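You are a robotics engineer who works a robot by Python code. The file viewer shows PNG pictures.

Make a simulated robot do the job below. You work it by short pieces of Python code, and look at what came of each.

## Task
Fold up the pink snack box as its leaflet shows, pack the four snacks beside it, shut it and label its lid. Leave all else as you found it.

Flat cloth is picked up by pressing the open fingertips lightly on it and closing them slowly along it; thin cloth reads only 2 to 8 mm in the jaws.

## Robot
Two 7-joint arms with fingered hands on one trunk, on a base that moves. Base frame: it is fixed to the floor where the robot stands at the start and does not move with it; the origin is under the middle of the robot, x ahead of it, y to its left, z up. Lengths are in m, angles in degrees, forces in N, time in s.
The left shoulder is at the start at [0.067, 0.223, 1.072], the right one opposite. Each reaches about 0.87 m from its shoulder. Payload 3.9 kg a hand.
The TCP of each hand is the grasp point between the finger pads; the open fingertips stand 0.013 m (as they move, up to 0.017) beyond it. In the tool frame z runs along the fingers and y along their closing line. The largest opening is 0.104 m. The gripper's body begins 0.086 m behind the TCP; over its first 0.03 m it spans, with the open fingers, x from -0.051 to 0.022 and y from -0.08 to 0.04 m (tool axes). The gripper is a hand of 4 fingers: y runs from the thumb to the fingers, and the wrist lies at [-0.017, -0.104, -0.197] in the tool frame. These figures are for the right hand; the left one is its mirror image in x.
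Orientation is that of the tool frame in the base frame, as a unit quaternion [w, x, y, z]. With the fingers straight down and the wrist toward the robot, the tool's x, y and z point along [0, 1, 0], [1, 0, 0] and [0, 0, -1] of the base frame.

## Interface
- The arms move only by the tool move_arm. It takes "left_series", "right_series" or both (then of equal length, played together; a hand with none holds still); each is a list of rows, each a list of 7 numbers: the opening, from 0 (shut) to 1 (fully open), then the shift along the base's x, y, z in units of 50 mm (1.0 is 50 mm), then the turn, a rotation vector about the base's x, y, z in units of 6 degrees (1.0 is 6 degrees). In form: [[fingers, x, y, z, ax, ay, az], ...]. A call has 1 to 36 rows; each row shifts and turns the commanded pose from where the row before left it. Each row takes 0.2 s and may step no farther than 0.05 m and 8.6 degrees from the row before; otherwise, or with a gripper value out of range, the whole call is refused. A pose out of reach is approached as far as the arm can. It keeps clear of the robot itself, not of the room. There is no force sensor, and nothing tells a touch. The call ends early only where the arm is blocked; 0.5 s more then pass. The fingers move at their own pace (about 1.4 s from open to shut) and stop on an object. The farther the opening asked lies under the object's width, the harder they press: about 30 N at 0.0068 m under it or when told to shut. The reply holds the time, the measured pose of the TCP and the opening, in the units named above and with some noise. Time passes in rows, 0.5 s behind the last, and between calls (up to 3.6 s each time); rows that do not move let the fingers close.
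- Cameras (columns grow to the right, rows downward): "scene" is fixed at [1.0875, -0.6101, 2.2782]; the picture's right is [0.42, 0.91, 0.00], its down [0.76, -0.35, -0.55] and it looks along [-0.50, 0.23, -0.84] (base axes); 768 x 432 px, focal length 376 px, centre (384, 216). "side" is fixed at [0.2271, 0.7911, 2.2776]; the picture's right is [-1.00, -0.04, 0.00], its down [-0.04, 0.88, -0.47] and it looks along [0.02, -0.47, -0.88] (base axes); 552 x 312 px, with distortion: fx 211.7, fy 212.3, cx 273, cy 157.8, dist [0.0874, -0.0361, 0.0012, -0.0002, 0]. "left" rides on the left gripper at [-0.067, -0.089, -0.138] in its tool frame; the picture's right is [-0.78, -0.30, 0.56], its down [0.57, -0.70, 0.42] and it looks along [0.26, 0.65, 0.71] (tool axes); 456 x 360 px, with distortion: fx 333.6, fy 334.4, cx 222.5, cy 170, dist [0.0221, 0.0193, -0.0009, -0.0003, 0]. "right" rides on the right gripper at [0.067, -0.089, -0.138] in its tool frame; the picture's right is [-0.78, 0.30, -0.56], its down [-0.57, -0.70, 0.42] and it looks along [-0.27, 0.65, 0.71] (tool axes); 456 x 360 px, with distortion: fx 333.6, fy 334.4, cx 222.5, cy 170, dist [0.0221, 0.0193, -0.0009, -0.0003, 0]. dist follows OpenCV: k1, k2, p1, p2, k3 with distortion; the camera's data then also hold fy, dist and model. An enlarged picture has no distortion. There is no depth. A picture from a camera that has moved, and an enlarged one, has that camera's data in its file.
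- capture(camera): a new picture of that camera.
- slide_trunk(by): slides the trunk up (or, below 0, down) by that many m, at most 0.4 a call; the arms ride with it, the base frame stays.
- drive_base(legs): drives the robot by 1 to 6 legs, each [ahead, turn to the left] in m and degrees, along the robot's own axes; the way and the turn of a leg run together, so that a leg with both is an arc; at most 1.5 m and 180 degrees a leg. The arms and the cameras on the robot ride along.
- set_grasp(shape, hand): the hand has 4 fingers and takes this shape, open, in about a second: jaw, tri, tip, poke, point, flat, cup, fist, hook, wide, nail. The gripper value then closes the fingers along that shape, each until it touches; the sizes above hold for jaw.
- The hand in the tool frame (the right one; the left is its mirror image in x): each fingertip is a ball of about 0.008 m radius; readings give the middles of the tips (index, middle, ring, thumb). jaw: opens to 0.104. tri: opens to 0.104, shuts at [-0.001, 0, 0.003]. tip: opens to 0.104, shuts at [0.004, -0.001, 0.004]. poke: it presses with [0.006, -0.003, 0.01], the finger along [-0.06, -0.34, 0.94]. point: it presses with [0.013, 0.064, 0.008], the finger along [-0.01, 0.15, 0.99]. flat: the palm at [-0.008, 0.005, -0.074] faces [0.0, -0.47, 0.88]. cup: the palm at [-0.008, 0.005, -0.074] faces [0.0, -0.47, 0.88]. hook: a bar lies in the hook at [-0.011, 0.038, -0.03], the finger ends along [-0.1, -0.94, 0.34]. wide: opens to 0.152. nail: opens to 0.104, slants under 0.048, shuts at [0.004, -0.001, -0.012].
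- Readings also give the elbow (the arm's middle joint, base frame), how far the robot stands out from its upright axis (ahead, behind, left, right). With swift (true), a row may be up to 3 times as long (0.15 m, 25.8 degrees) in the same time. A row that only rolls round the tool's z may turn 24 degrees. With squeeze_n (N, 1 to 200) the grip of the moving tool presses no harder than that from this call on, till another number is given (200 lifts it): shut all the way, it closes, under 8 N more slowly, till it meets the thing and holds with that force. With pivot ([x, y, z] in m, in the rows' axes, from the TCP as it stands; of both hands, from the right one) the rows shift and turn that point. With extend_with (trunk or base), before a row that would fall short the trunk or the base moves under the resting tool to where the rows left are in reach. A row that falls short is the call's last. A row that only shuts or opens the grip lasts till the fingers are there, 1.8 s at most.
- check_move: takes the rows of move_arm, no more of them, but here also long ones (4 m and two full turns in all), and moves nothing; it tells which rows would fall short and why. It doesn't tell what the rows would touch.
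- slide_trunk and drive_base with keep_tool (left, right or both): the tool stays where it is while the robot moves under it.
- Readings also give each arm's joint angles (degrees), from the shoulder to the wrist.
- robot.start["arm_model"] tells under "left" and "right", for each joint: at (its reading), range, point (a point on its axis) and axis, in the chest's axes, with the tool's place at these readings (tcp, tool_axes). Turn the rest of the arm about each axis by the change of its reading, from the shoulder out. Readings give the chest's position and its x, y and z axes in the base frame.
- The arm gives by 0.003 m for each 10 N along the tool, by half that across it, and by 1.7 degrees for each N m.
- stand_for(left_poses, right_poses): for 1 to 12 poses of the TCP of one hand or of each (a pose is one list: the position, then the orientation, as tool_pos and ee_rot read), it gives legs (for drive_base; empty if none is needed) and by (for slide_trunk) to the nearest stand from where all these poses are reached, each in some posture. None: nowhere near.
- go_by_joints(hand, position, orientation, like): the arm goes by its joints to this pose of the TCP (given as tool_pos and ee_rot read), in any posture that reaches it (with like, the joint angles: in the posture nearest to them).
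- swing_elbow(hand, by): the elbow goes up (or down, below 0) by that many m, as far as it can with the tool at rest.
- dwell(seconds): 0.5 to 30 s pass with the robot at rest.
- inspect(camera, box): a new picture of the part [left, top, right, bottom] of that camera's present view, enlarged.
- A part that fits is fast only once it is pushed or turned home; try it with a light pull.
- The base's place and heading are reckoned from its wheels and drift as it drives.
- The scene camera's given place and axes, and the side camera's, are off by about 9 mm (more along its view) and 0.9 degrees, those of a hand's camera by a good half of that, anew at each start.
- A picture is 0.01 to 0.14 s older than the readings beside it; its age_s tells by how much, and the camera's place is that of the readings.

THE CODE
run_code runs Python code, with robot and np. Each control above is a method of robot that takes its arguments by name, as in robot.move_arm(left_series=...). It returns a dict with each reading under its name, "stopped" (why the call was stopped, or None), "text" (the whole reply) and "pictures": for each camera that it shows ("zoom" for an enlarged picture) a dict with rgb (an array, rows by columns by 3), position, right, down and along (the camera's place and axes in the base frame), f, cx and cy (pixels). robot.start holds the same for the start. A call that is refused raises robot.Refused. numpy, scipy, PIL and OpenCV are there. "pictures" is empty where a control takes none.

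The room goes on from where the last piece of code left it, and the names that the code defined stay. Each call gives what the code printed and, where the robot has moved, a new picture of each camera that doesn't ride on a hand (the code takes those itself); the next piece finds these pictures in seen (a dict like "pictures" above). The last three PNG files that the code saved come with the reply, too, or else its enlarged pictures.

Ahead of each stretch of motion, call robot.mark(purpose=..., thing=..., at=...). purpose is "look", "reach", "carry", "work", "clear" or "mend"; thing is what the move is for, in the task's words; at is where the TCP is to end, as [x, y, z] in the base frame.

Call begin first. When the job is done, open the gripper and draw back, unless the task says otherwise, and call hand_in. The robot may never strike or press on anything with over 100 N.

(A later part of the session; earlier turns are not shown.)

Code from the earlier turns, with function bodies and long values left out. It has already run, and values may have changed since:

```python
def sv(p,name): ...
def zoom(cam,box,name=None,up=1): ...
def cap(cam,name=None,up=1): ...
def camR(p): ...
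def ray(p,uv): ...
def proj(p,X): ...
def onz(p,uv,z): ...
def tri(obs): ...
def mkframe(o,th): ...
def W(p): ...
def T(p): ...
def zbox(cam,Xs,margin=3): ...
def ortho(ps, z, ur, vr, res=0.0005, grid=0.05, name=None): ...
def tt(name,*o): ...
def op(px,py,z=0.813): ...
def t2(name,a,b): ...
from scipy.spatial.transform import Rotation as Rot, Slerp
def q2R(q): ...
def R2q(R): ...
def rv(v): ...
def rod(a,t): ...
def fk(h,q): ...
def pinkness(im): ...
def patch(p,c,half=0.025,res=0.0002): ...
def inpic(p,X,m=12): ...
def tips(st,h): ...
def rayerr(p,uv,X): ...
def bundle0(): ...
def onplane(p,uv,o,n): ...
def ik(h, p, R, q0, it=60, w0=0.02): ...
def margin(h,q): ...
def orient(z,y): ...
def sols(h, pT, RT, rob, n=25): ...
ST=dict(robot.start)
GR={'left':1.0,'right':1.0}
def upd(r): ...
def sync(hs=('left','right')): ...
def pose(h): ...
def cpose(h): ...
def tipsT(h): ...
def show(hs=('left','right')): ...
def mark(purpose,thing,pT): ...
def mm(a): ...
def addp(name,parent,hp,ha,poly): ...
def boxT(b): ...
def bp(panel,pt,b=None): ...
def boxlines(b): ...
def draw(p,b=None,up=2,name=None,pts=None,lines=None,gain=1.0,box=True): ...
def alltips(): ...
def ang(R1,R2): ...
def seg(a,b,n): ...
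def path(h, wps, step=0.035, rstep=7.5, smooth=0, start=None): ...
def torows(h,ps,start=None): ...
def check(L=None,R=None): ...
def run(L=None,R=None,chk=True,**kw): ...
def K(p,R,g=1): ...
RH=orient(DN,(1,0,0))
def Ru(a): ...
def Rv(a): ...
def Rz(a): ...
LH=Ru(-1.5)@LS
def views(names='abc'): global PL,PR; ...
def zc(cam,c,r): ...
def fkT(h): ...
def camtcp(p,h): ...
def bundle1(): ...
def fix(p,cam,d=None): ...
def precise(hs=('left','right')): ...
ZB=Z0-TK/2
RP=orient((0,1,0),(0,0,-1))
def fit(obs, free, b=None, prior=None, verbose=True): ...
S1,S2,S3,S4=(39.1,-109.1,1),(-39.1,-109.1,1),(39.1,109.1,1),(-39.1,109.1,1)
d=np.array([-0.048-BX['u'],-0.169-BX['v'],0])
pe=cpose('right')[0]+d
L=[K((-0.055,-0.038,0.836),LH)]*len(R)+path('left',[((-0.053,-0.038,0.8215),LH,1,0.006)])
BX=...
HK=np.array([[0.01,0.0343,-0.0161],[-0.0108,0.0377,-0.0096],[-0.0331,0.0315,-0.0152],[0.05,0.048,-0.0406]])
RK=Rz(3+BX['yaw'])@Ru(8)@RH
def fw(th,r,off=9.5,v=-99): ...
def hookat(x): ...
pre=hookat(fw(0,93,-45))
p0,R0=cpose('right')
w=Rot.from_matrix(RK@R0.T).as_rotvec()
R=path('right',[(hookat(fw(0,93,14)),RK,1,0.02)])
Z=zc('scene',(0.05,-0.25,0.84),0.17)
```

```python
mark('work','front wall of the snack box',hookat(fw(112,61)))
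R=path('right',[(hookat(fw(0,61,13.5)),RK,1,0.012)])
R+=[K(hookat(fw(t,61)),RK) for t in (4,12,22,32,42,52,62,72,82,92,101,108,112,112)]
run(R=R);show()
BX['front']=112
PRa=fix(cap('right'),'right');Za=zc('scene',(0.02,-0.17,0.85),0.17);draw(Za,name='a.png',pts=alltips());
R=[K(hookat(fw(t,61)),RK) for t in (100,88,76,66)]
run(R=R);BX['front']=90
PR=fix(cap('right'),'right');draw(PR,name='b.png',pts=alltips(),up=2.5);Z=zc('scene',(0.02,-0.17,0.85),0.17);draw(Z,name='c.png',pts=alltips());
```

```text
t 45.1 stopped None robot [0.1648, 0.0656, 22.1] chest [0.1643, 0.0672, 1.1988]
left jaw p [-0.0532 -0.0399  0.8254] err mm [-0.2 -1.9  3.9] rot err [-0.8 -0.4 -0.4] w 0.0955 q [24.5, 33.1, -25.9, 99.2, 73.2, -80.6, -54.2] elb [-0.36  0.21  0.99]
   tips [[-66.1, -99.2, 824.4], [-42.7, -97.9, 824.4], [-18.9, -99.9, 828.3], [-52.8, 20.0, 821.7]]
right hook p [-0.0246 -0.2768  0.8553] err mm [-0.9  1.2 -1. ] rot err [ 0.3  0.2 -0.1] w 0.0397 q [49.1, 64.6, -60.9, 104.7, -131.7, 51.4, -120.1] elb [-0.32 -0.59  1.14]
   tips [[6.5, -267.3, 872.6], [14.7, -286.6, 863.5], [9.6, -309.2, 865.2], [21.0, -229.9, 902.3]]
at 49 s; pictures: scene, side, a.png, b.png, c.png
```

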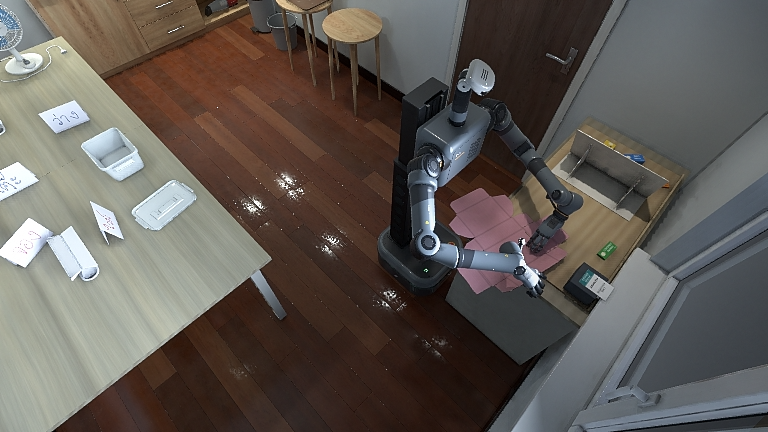

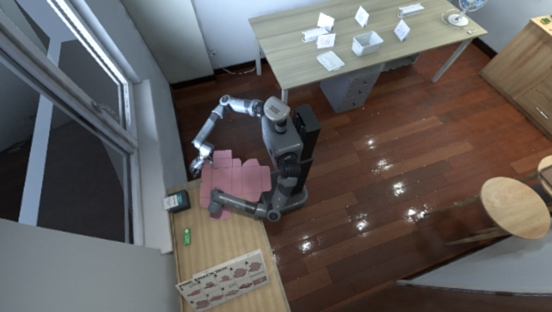

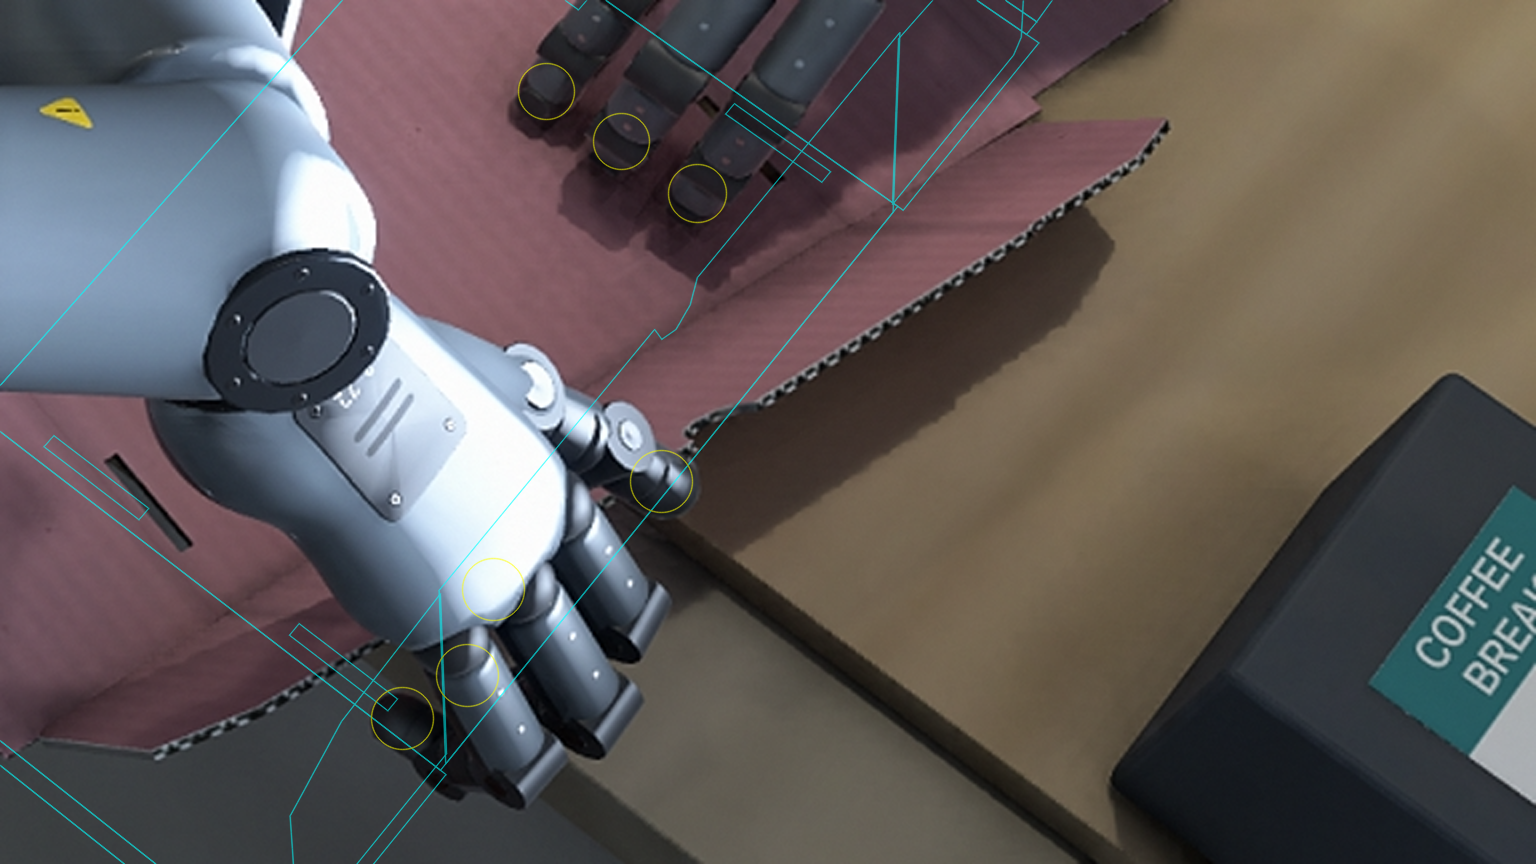

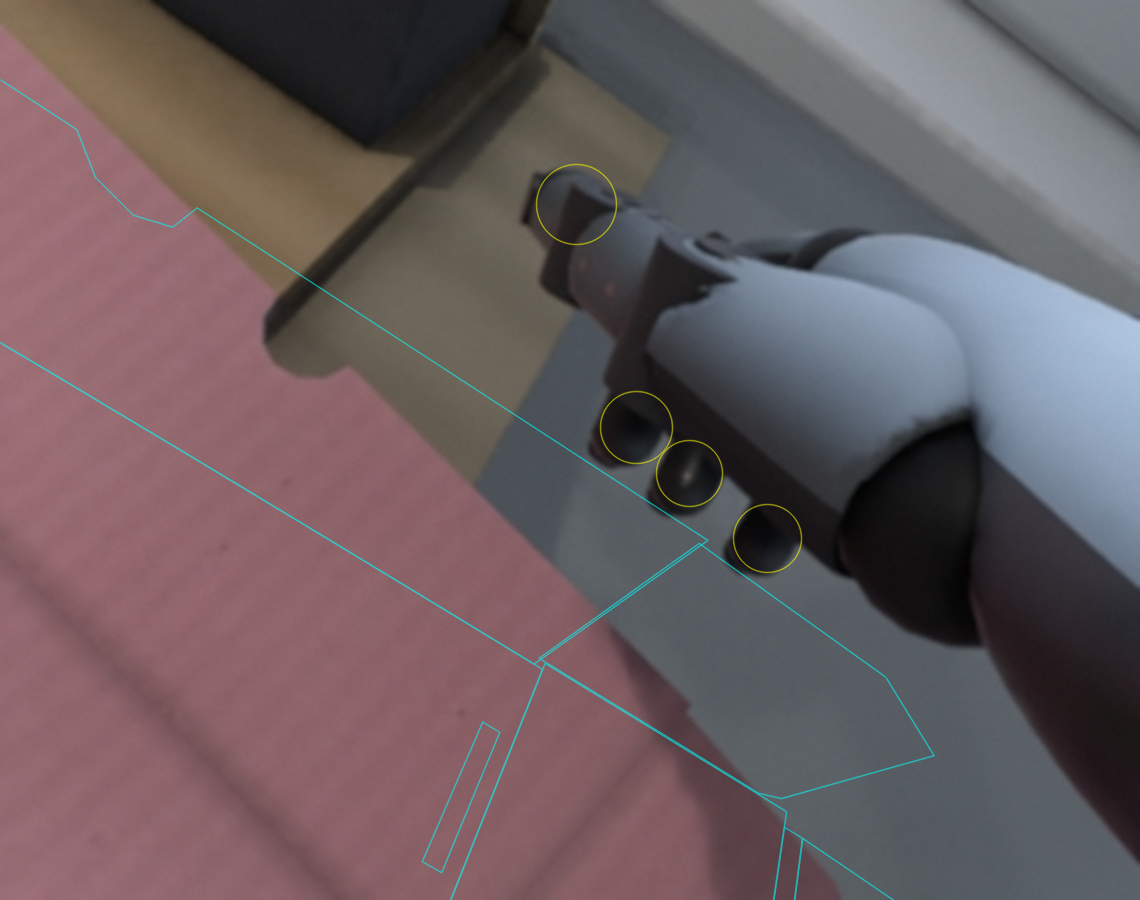

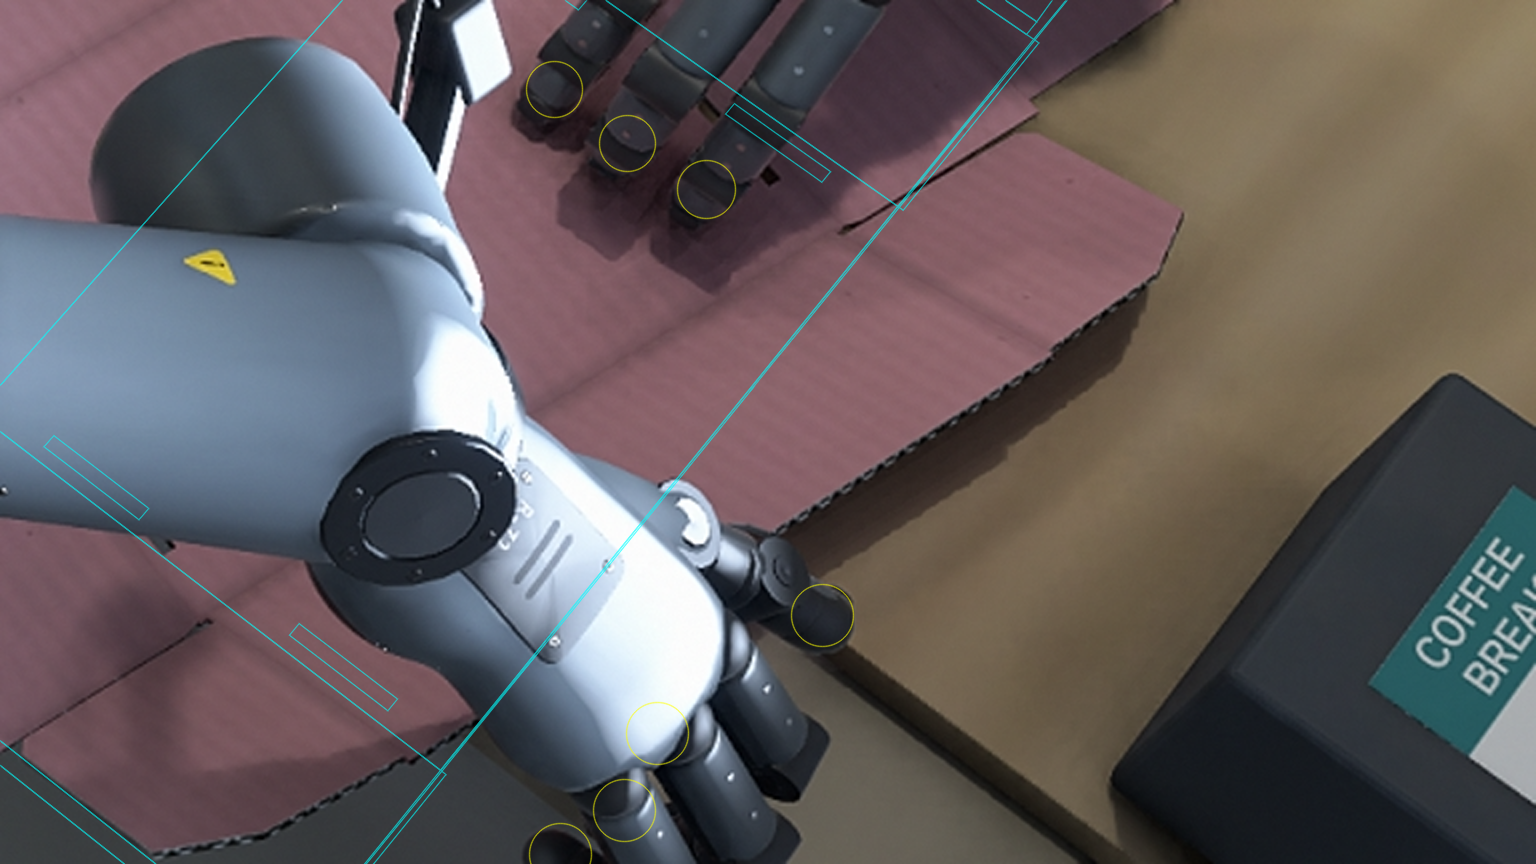

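```python
b=dict(BX,yaw=-18,front=55)
Ba=fit([(Za,'base',S1,(149,502),2),(Za,'sideL',(75.2,189.3,1),(1040,112),2),(Za,'efL',(129,182,1),(1164,121),2),(Za,'efR',(129,-182,1),(153,750),2),(Za,'base',(54.4,109.1,1),(776,179),2),(Za,'front',(146.5,10.5,1),(765,398),2)],['u','v','yaw','front'],b)
b=dict(Ba,front=25)
BX=fit([(Z,'sideL',(75.2,189.3,1),(1038,112),2),(Z,'efL',(129,182,1),(1181,213),2),(Z,'efR',(129,-182,1),(152,855),2),(Z,'base',(54.4,109.1,1),(774,179),2),(Z,'base',(75.5,113,1),(841,232),2),(Z,'base',(75.5,-113,1),(211,622),2)],['u','v','yaw','front'],b)
draw(Za,Ba,name='a.png',pts=alltips());Z=zc('side',(-0.1,-0.15,0.85),0.33);draw(Z,name='b.png',pts=alltips(),up=2.5);PL=fix(cap('left'),'left');draw(PL,name='c.png',pts=alltips(),up=2.5);
```

```text
{'u': np.float64(-84.4), 'v': np.float64(-160.6), 'yaw': np.float64(-14.5), 'front': np.float64(58.0)} res mm [0.6 3.1 3.6 3.1 2.5 4.5]
{'u': np.float64(-86.7), 'v': np.float64(-163.3), 'yaw': np.float64(-15.0), 'front': np.float64(26.4)} res mm [0.6 0.4 0.4 0.7 0.9 0.8]
at 52 s; pictures: a.png, b.png, c.png
```

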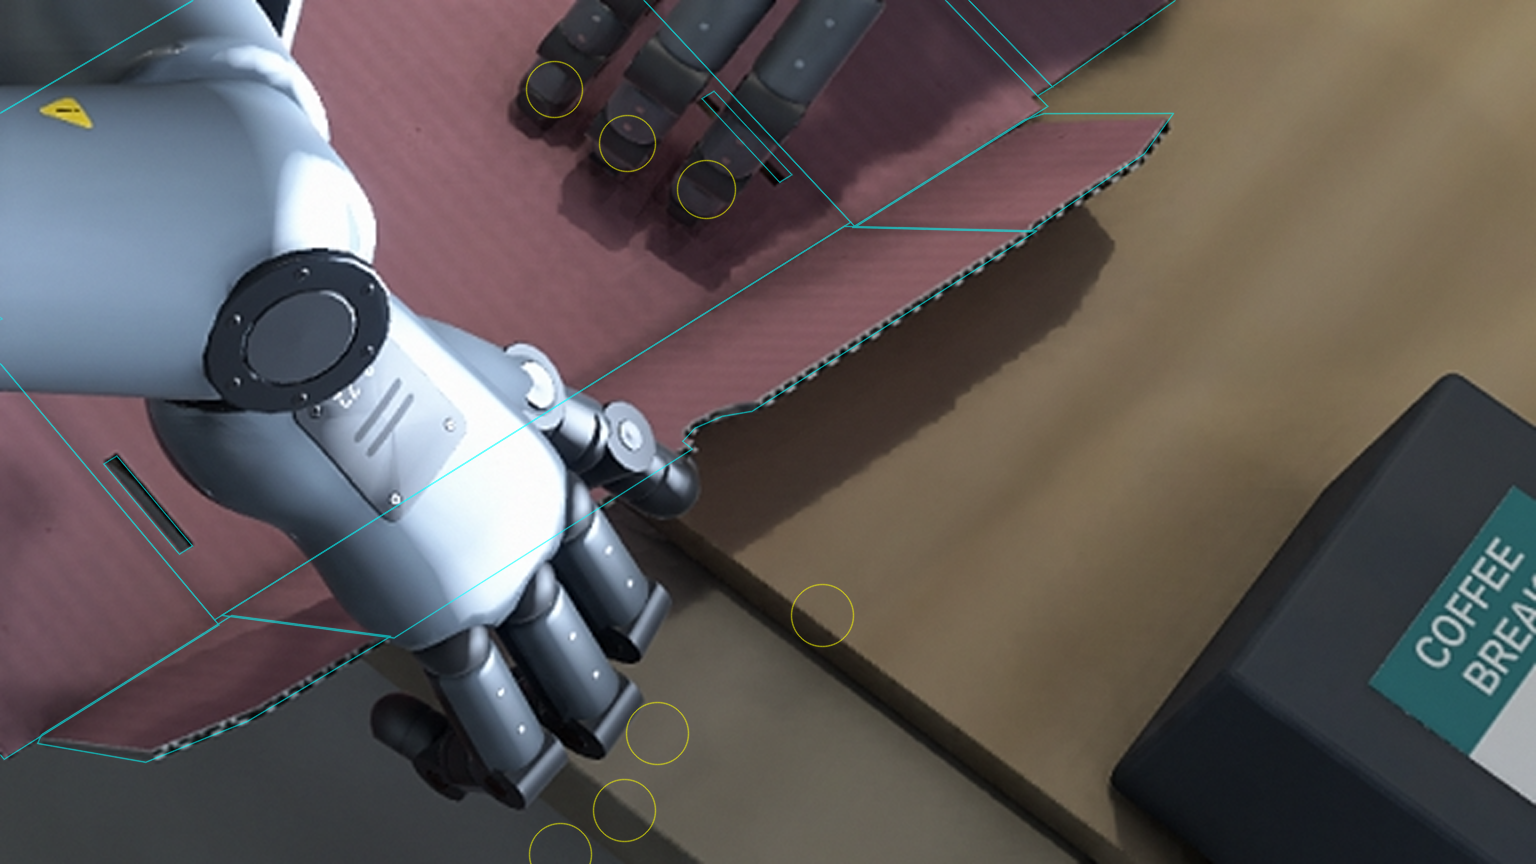

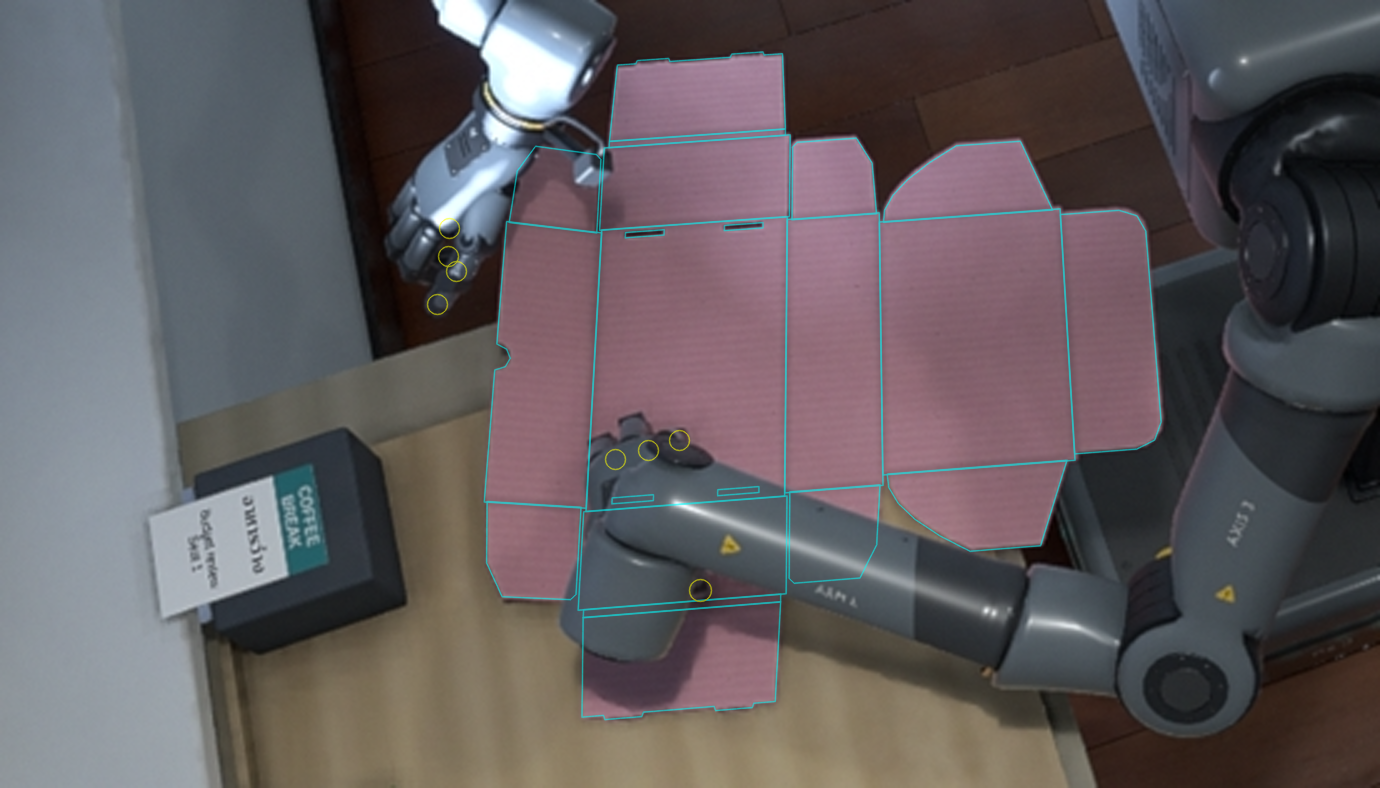

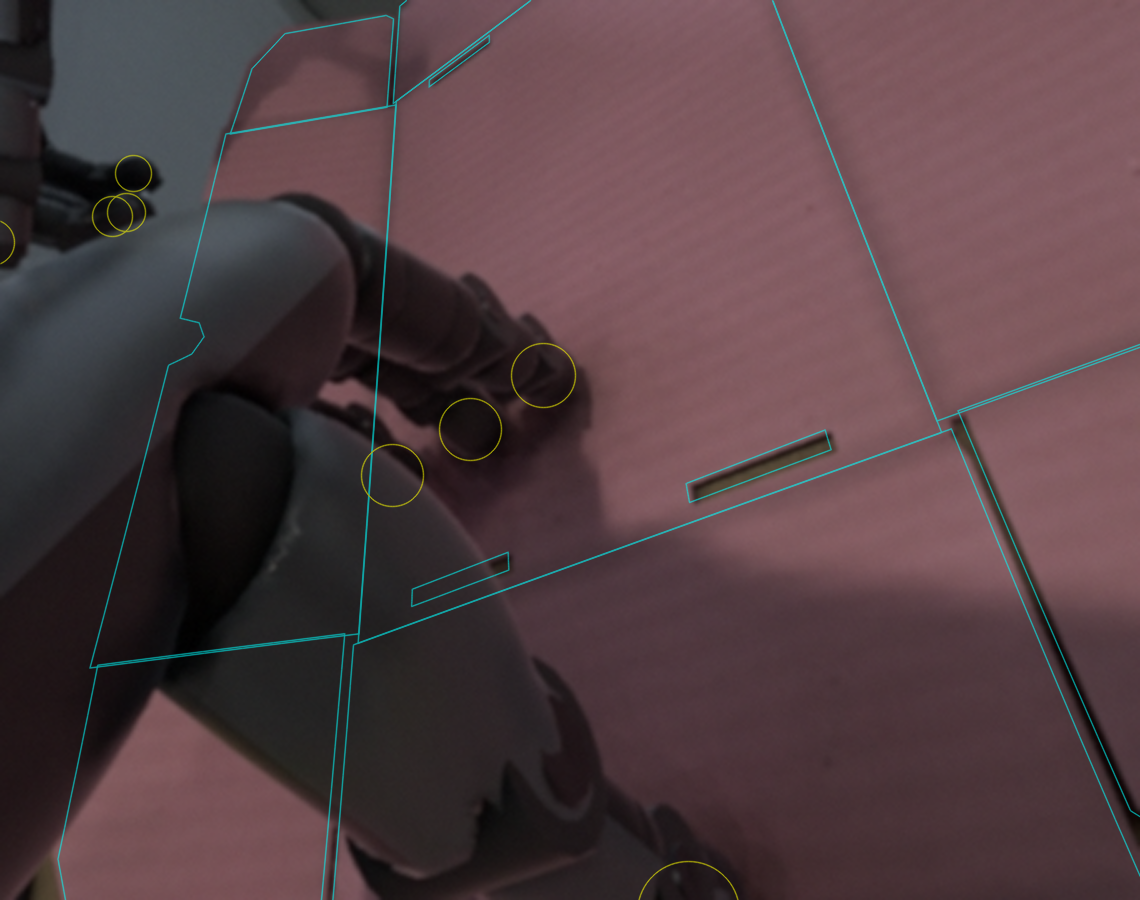

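```python
def BR(): return Rz(BX['yaw'])
def B(u,v,z): return np.array([BX['u'],BX['v'],ZB])+BR()@np.array([u,v,z])/1000
def inB(p): return (np.asarray(p)-np.array([BX['u'],BX['v'],ZB]))@BR()*1000
RK=BR()@Rz(7)@Ru(8)@RH
LHb=BR()@LH
mark('mend','front wall of the snack box',hookat(fw(26,88,12,-10)))
p0=cpose('left')[0]
L=path('left',[((p0[0],p0[1],0.831),LH,1,0.01),(B(-27,128,17.5),LHb,1,0.02),(B(-27,128,10),LHb,1,0.008),(B(-27,128,3.5),LHb,1,0.004)])
R=seg((*cpose('right'),1),K(hookat(fw(26,88,12,-10)),RK),len(L)-1)
run(L,R);show();print(inB(alltips()).round(0))
Z=zc('scene',(-0.04,-0.15,0.85),0.2);draw(Z,name='c.png',pts=alltips());
```

```text
t 53.6 stopped None robot [0.1648, 0.0656, 22.1] chest [0.1622, 0.0659, 1.199]
left jaw p [-0.0787 -0.034   0.8248] err mm [ 1.  -1.3  7.8] rot err [-0.5 -0.6 -0.3] w 0.0965 q [26.0, 34.6, -27.5, 98.6, 79.4, -87.5, -65.9] elb [-0.36  0.21  0.99]
   tips [[-106.5, -87.9, 823.3], [-83.7, -95.0, 823.7], [-61.0, -100.8, 827.5], [-62.0, 25.3, 822.3]]
right hook p [ 0.0268 -0.2151  0.8249] err mm [-1.4  1.4  0.9] rot err [ 0.2  0.1 -0.1] w 0.04 q [53.7, 45.6, -62.9, 89.3, -142.9, 60.2, -107.3] elb [-0.27 -0.52  1.1 ]
   tips [[61.8, -213.1, 841.4], [63.3, -232.5, 833.2], [53.9, -253.7, 834.9], [80.7, -178.2, 871.9]]
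[[-39.  68.  10.]
 [-15.  67.  10.]
 [  9.  67.  14.]
 [-25. 189.   9.]
 [156. -10.  28.]
 [163. -28.  20.]
 [159. -51.  21.]
 [166.  29.  58.]]
at 54 s; pictures: scene, side, c.png
```

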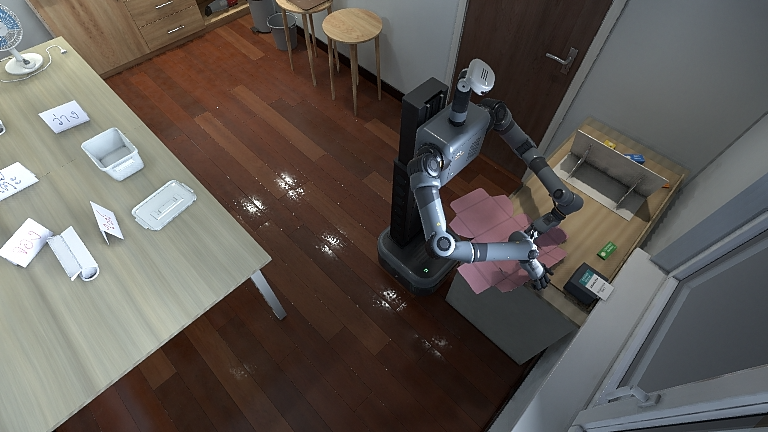

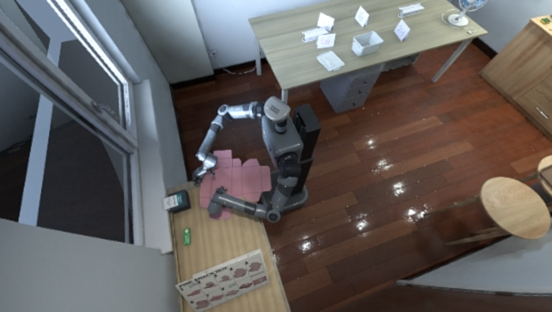

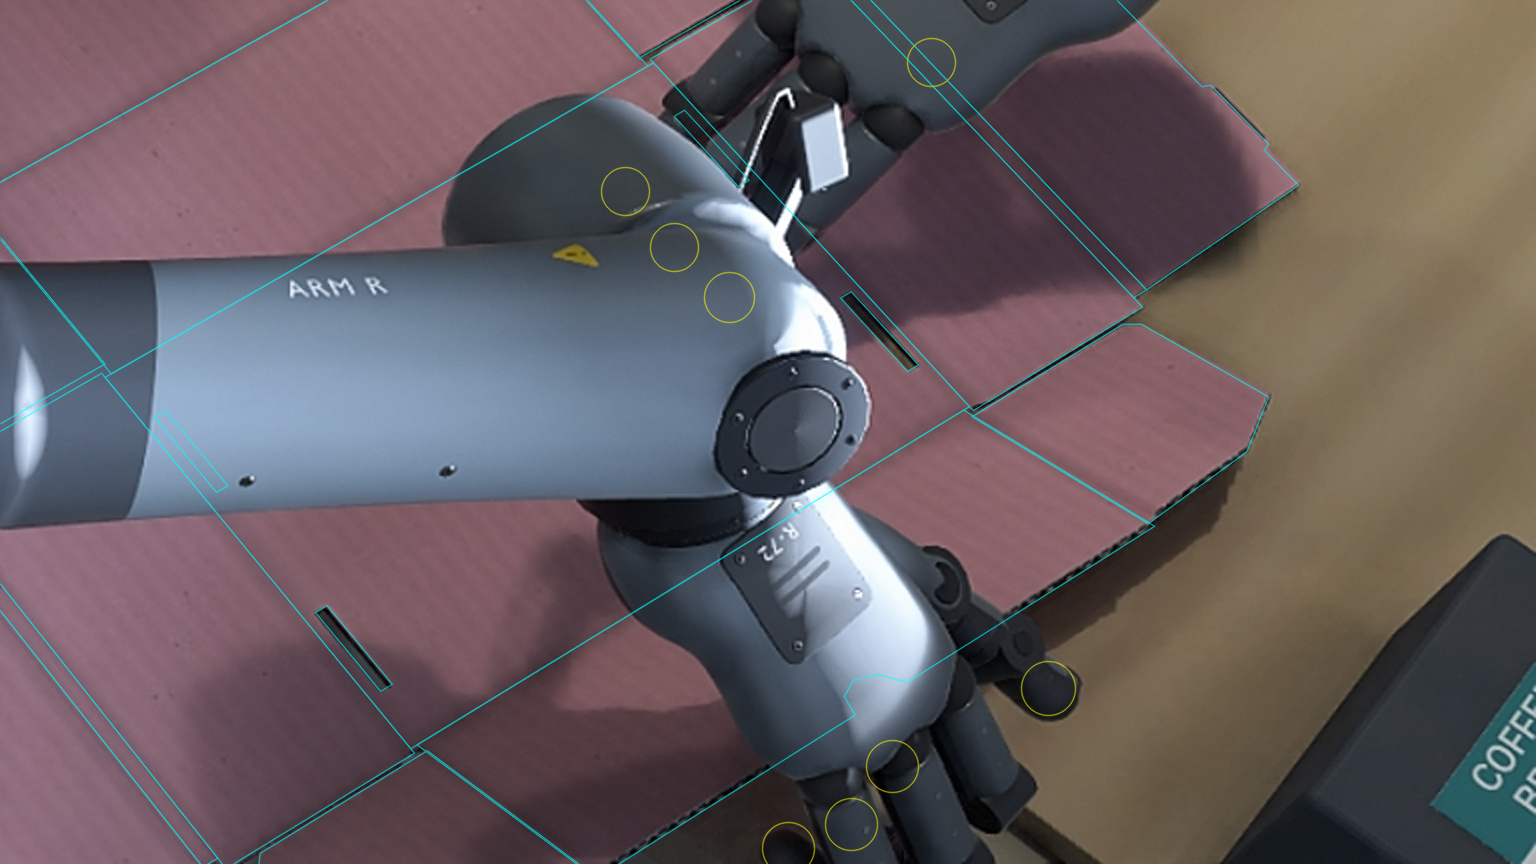

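```python
mark('work','front wall of the snack box',hookat(fw(118,59,9.5,-20)))
R=path('right',[(hookat(fw(26,61,12,-20)),RK,1,0.013)])
R+=[K(hookat(fw(t,59,9.5,-20)),RK) for t in (33,43,53,63,73,83,93,102,110,115,118)]
run(R=R);show();print(inB(alltips()).round(0))
BX['front']=120
views();Z=zc('side',(-0.06,-0.15,0.85),0.2);draw(Z,name='c.png',pts=alltips(),up=2.5);
```

```text
t 57.1 stopped None robot [0.1648, 0.0657, 22.0] chest [0.1628, 0.0656, 1.2009]
left jaw p [-0.079  -0.034   0.8253] err mm [ 0.7 -1.3  8.3] rot err [-0.5 -0.6 -0.9] w 0.094 q [26.1, 34.6, -27.6, 98.6, 79.5, -87.8, -66.3] elb [-0.35  0.22  1.  ]
   tips [[-107.3, -87.6, 823.8], [-84.1, -94.5, 823.3], [-62.0, -100.9, 828.0], [-63.6, 22.9, 822.6]]
right hook p [-0.0732 -0.1988  0.8552] err mm [1.3 0.6 2.5] rot err [ 0.1 -0.2 -0.3] w 0.0401 q [50.4, 52.0, -62.6, 113.1, -147.9, 73.2, -95.2] elb [-0.29 -0.55  1.11]
   tips [[-39.3, -196.1, 872.5], [-36.7, -216.3, 863.7], [-46.3, -237.4, 865.4], [-19.4, -161.9, 902.4]]
[[-39.  68.  10.]
 [-15.  67.  10.]
 [  8.  67.  14.]
 [-26. 186.   9.]
 [ 54. -19.  59.]
 [ 62. -38.  50.]
 [ 58. -61.  52.]
 [ 65.  19.  89.]]
at 59 s; pictures: scene, side, a.png, b.png, c.png
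```

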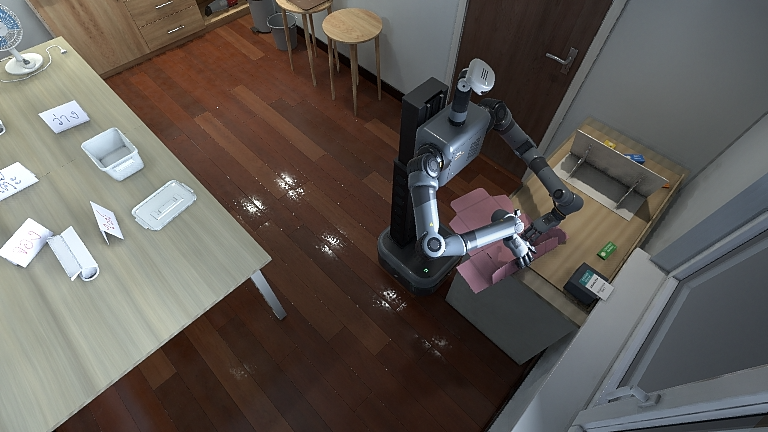

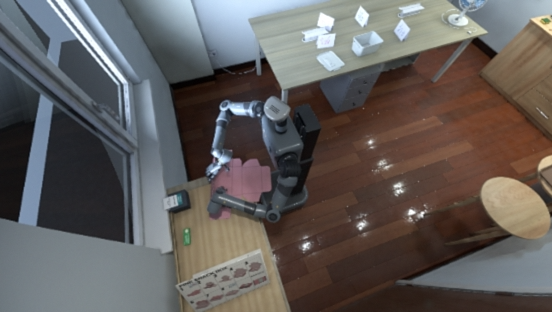

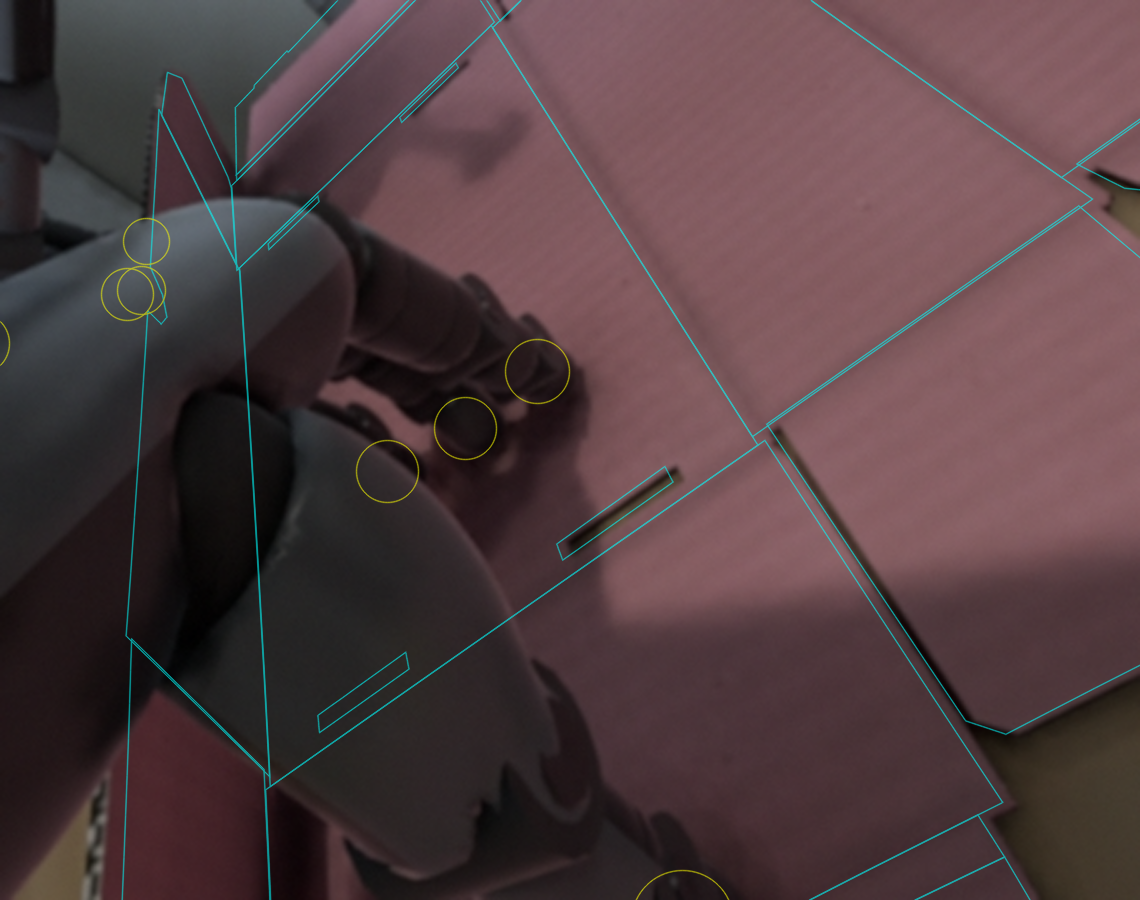

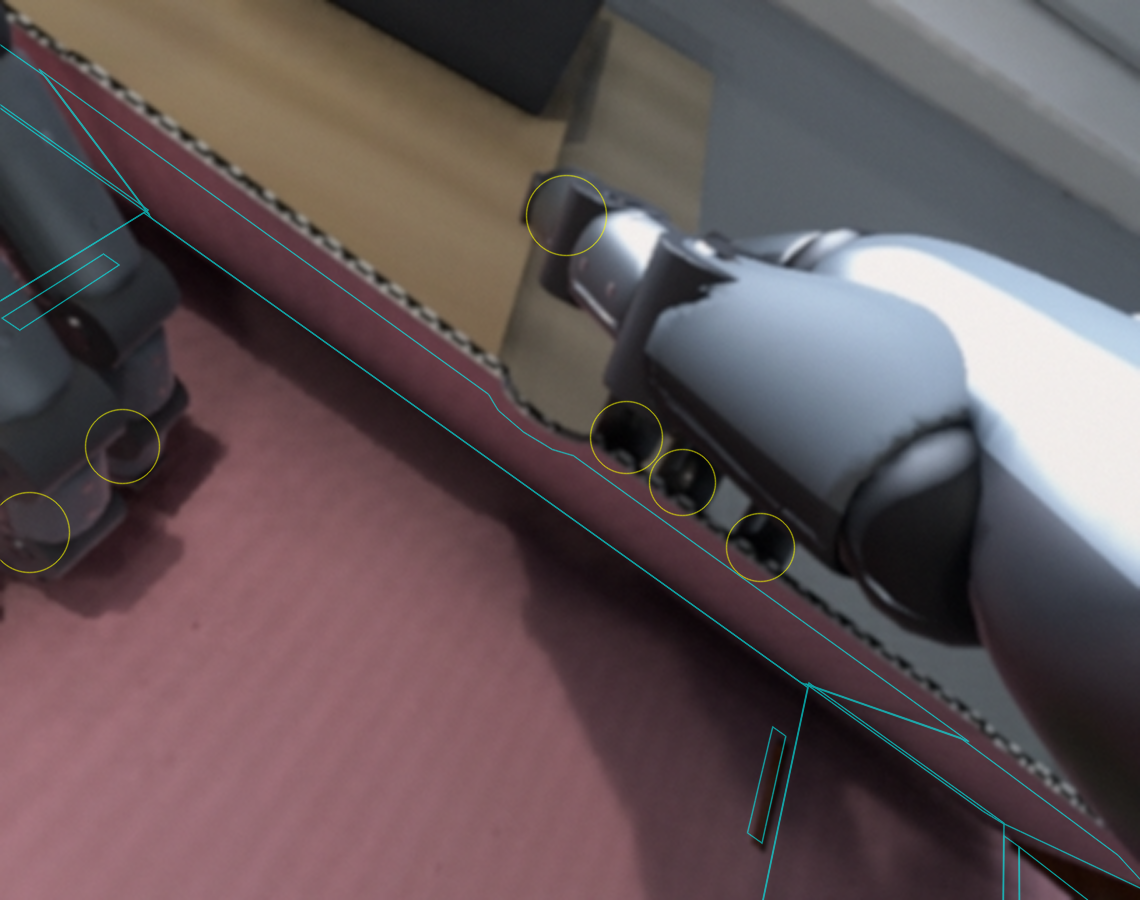

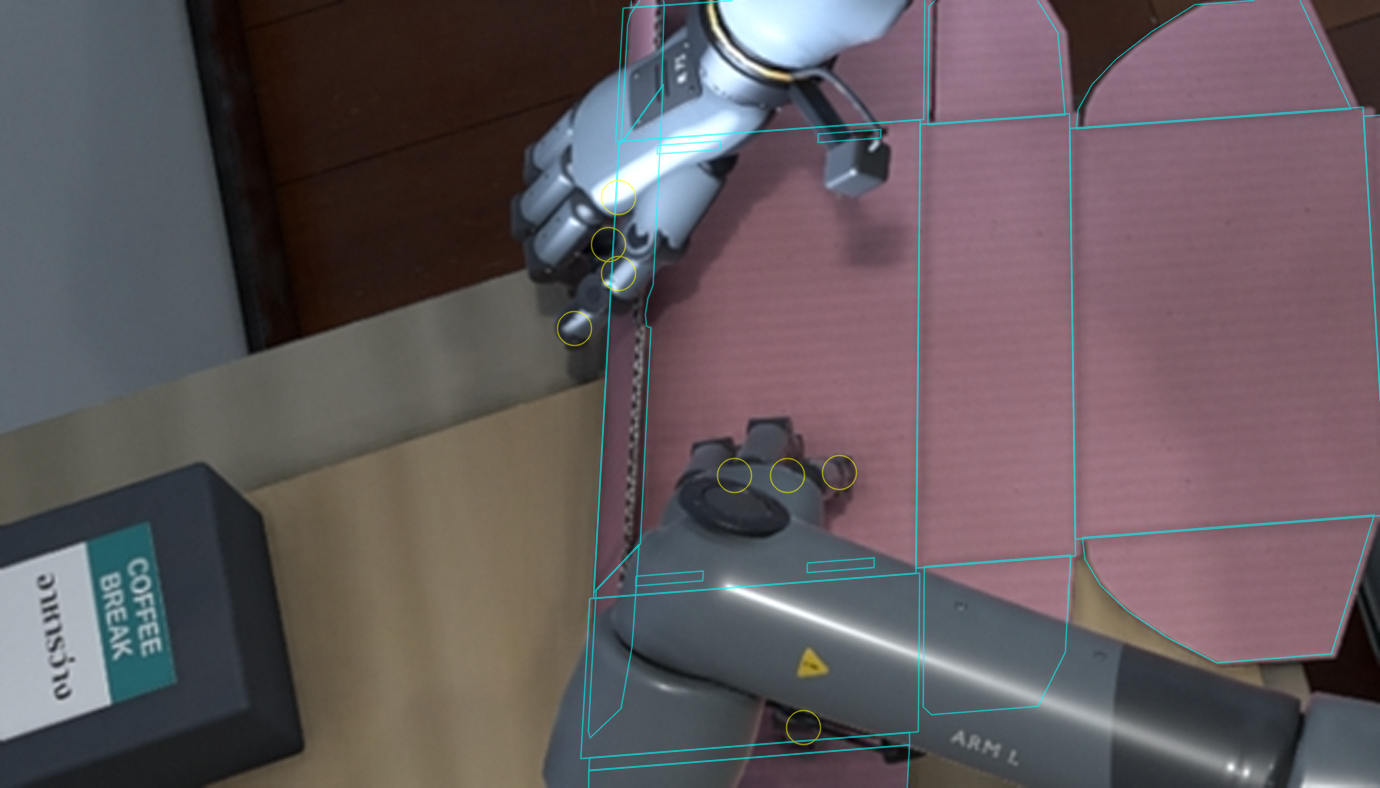

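```python
BX=fit([(Z,'back',(-146.7,-113,1),(1072,114),2.5),(Z,'back',(-146.7,113,1),(1077,555),2.5),(Z,'dustL',(-262,168.5,1),(1336,655),2.5),(Z,'front',(146.5,10.5,0),(640,324),2.5),(PR,'front',(146.5,10.5,0),(497,367),2.5),(PR,'base',S1,(769,787),2.5),(PL,'base',S4,(624,510),2.5)],['u','v','yaw','front'])
a0=BX['front']
def fwold(t):
    b=dict(BX0,front=t);return bp('front',(73.5+59,-20,-9.5),b)
cur=cpose('right')[0];d=hookat(fw(a0+6,59,9.5,-20))-hookat(fw(a0,59,9.5,-20));print(d)
R=[K(cur+d,RK),K(cur+d,RK)]+[K(hookat(fw(t,59,9.5,-20)),RK) for t in (112,100,88,76,68)]
run(R=R);BX['front']=90
PR=fix(cap('right'),'right');draw(PR,name='a.png',pts=alltips(),up=2.5);Z=zc('scene',(-0.02,-0.13,0.85),0.2);draw(Z,name='b.png',pts=alltips());Z2=zc('side',(-0.06,-0.15,0.85),0.2);draw(Z2,name='c.png',pts=alltips(),up=2.5);
```

```text
{'u': np.float64(-88.4), 'v': np.float64(-162.3), 'yaw': np.float64(-15.0), 'front': np.float64(114.6)} res mm [0.5 0.9 0.7 1.1 1.1 1.2 1. ]
[-0.0057  0.0015 -0.002 ]
at 64 s; pictures: scene, side, a.png, b.png, c.png
```

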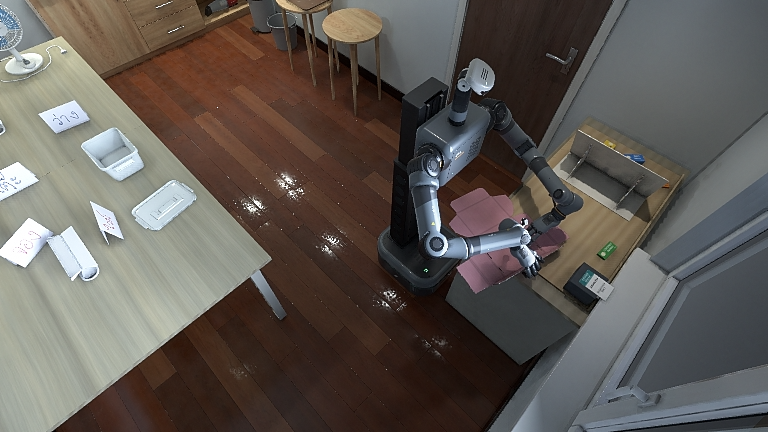

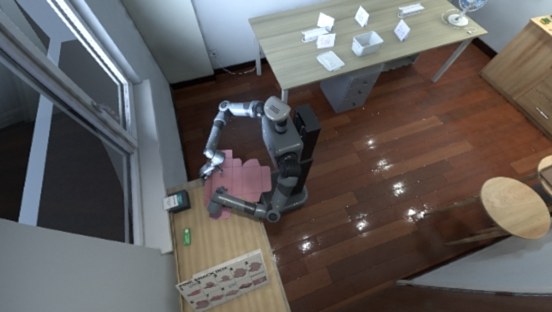

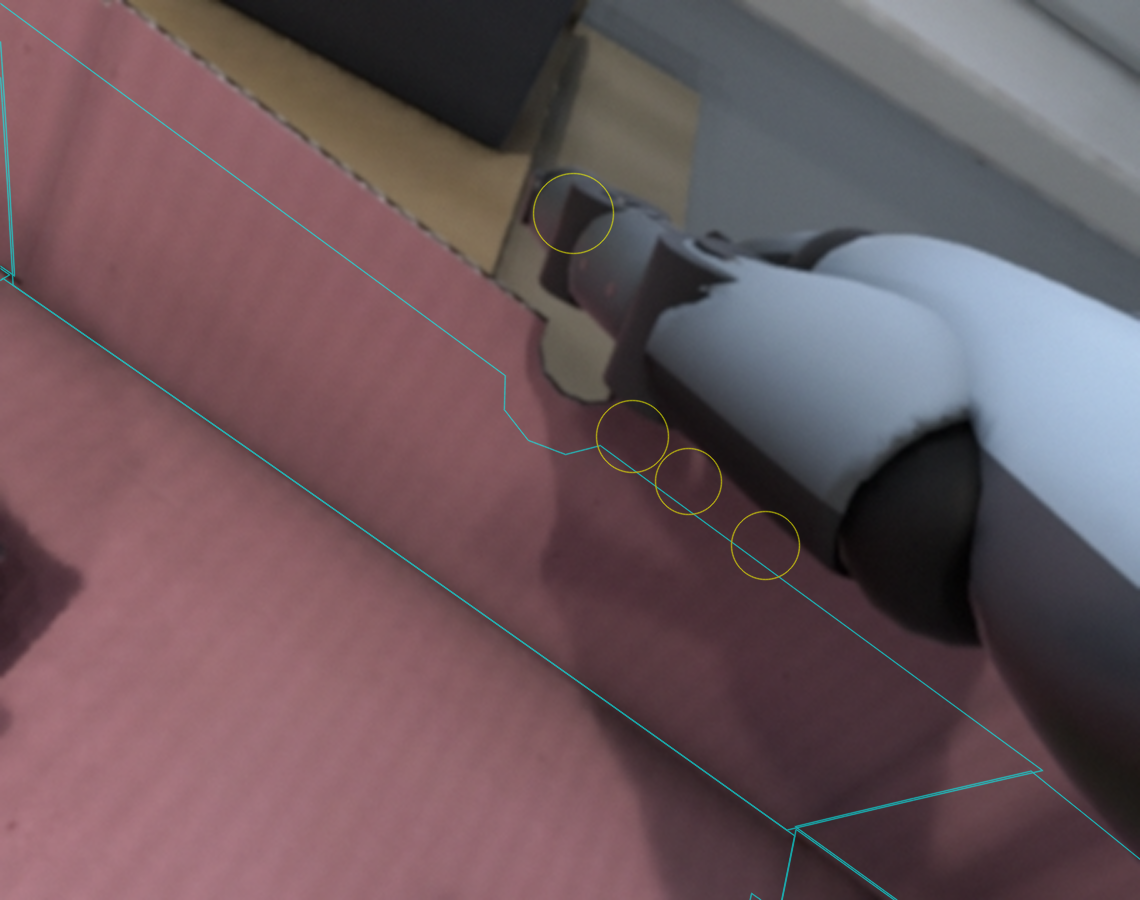

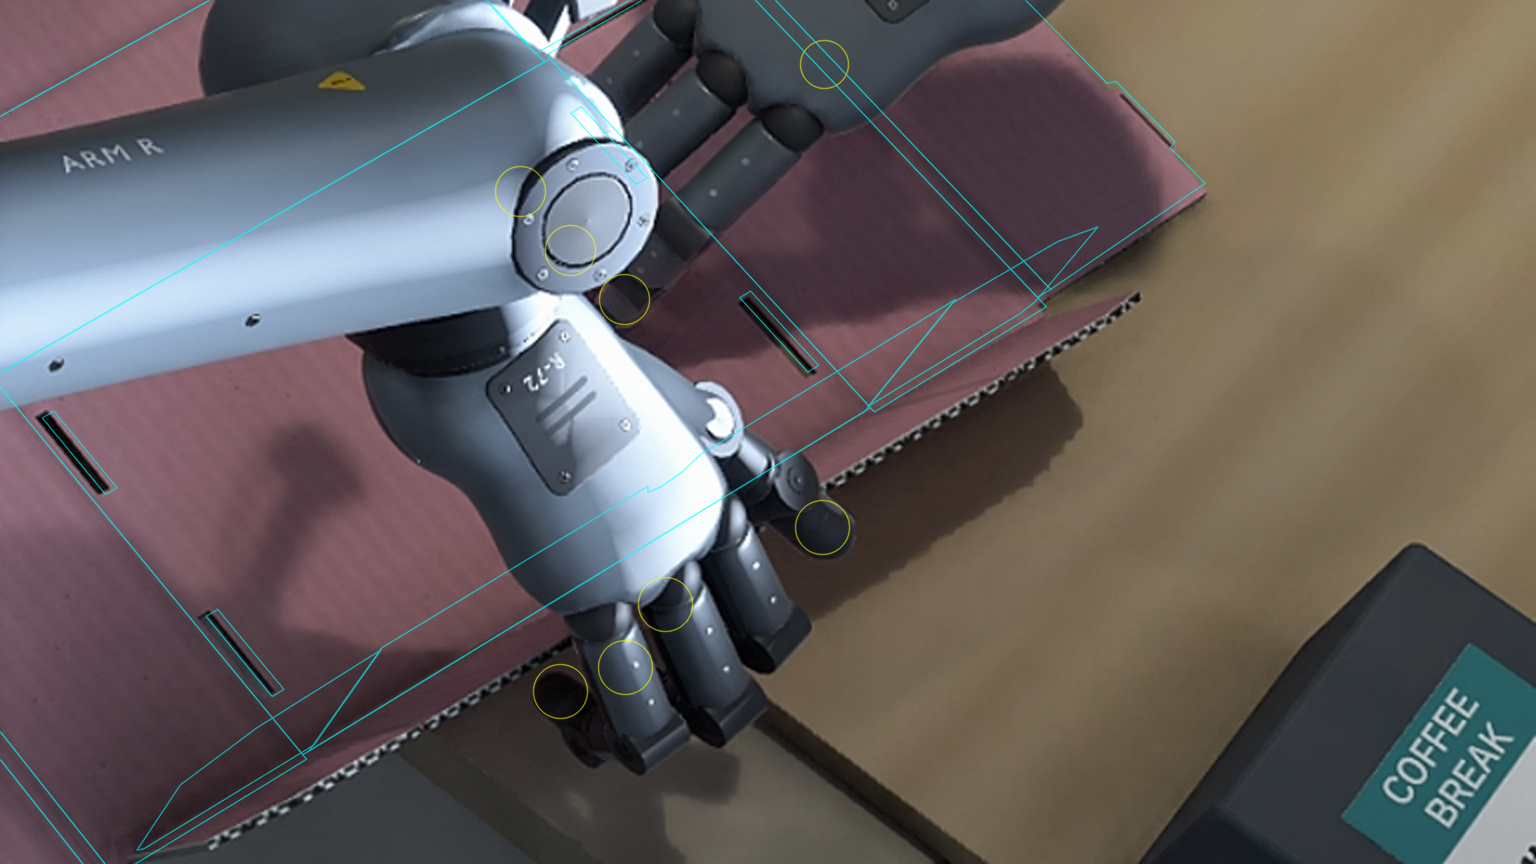

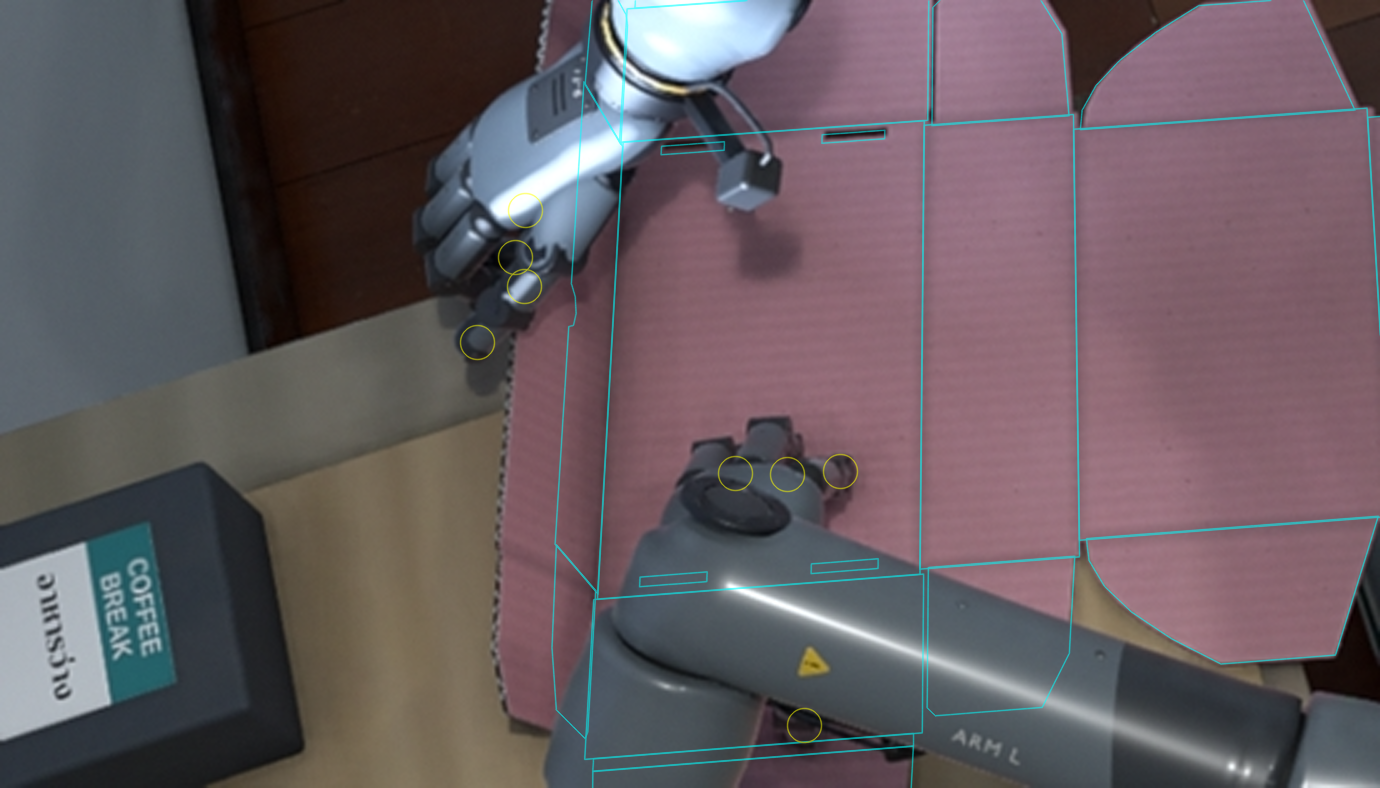

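```python
b1=fit([(Z,'efL',(129,182,0),(1138,296),2),(Z,'efR',(141.5,-158,0),(210,845),2),(Z,'base',S1,(241,654),2),(Z,'base',S3,(776,336),2),(Z,'inL',(68.2,266.3,1),(1205,192),2)],['u','v','yaw','front'],dict(BX,front=65))
BX=b1
R=[K(hookat(fw(t,59,9.5,-20)),RK) for t in (58,48,42)]
run(R=R)
PR=fix(cap('right'),'right');draw(PR,name='a.png',pts=alltips(),up=2.5);Z=zc('scene',(-0.02,-0.13,0.85),0.2);draw(Z,name='b.png',pts=alltips());
```

```text
{'u': np.float64(-91.6), 'v': np.float64(-169.3), 'yaw': np.float64(-16.4), 'front': np.float64(67.4)} res mm [ 5.  20.1  7.8  5.4  5.1]
at 68 s; pictures: scene, side, a.png, b.png
```

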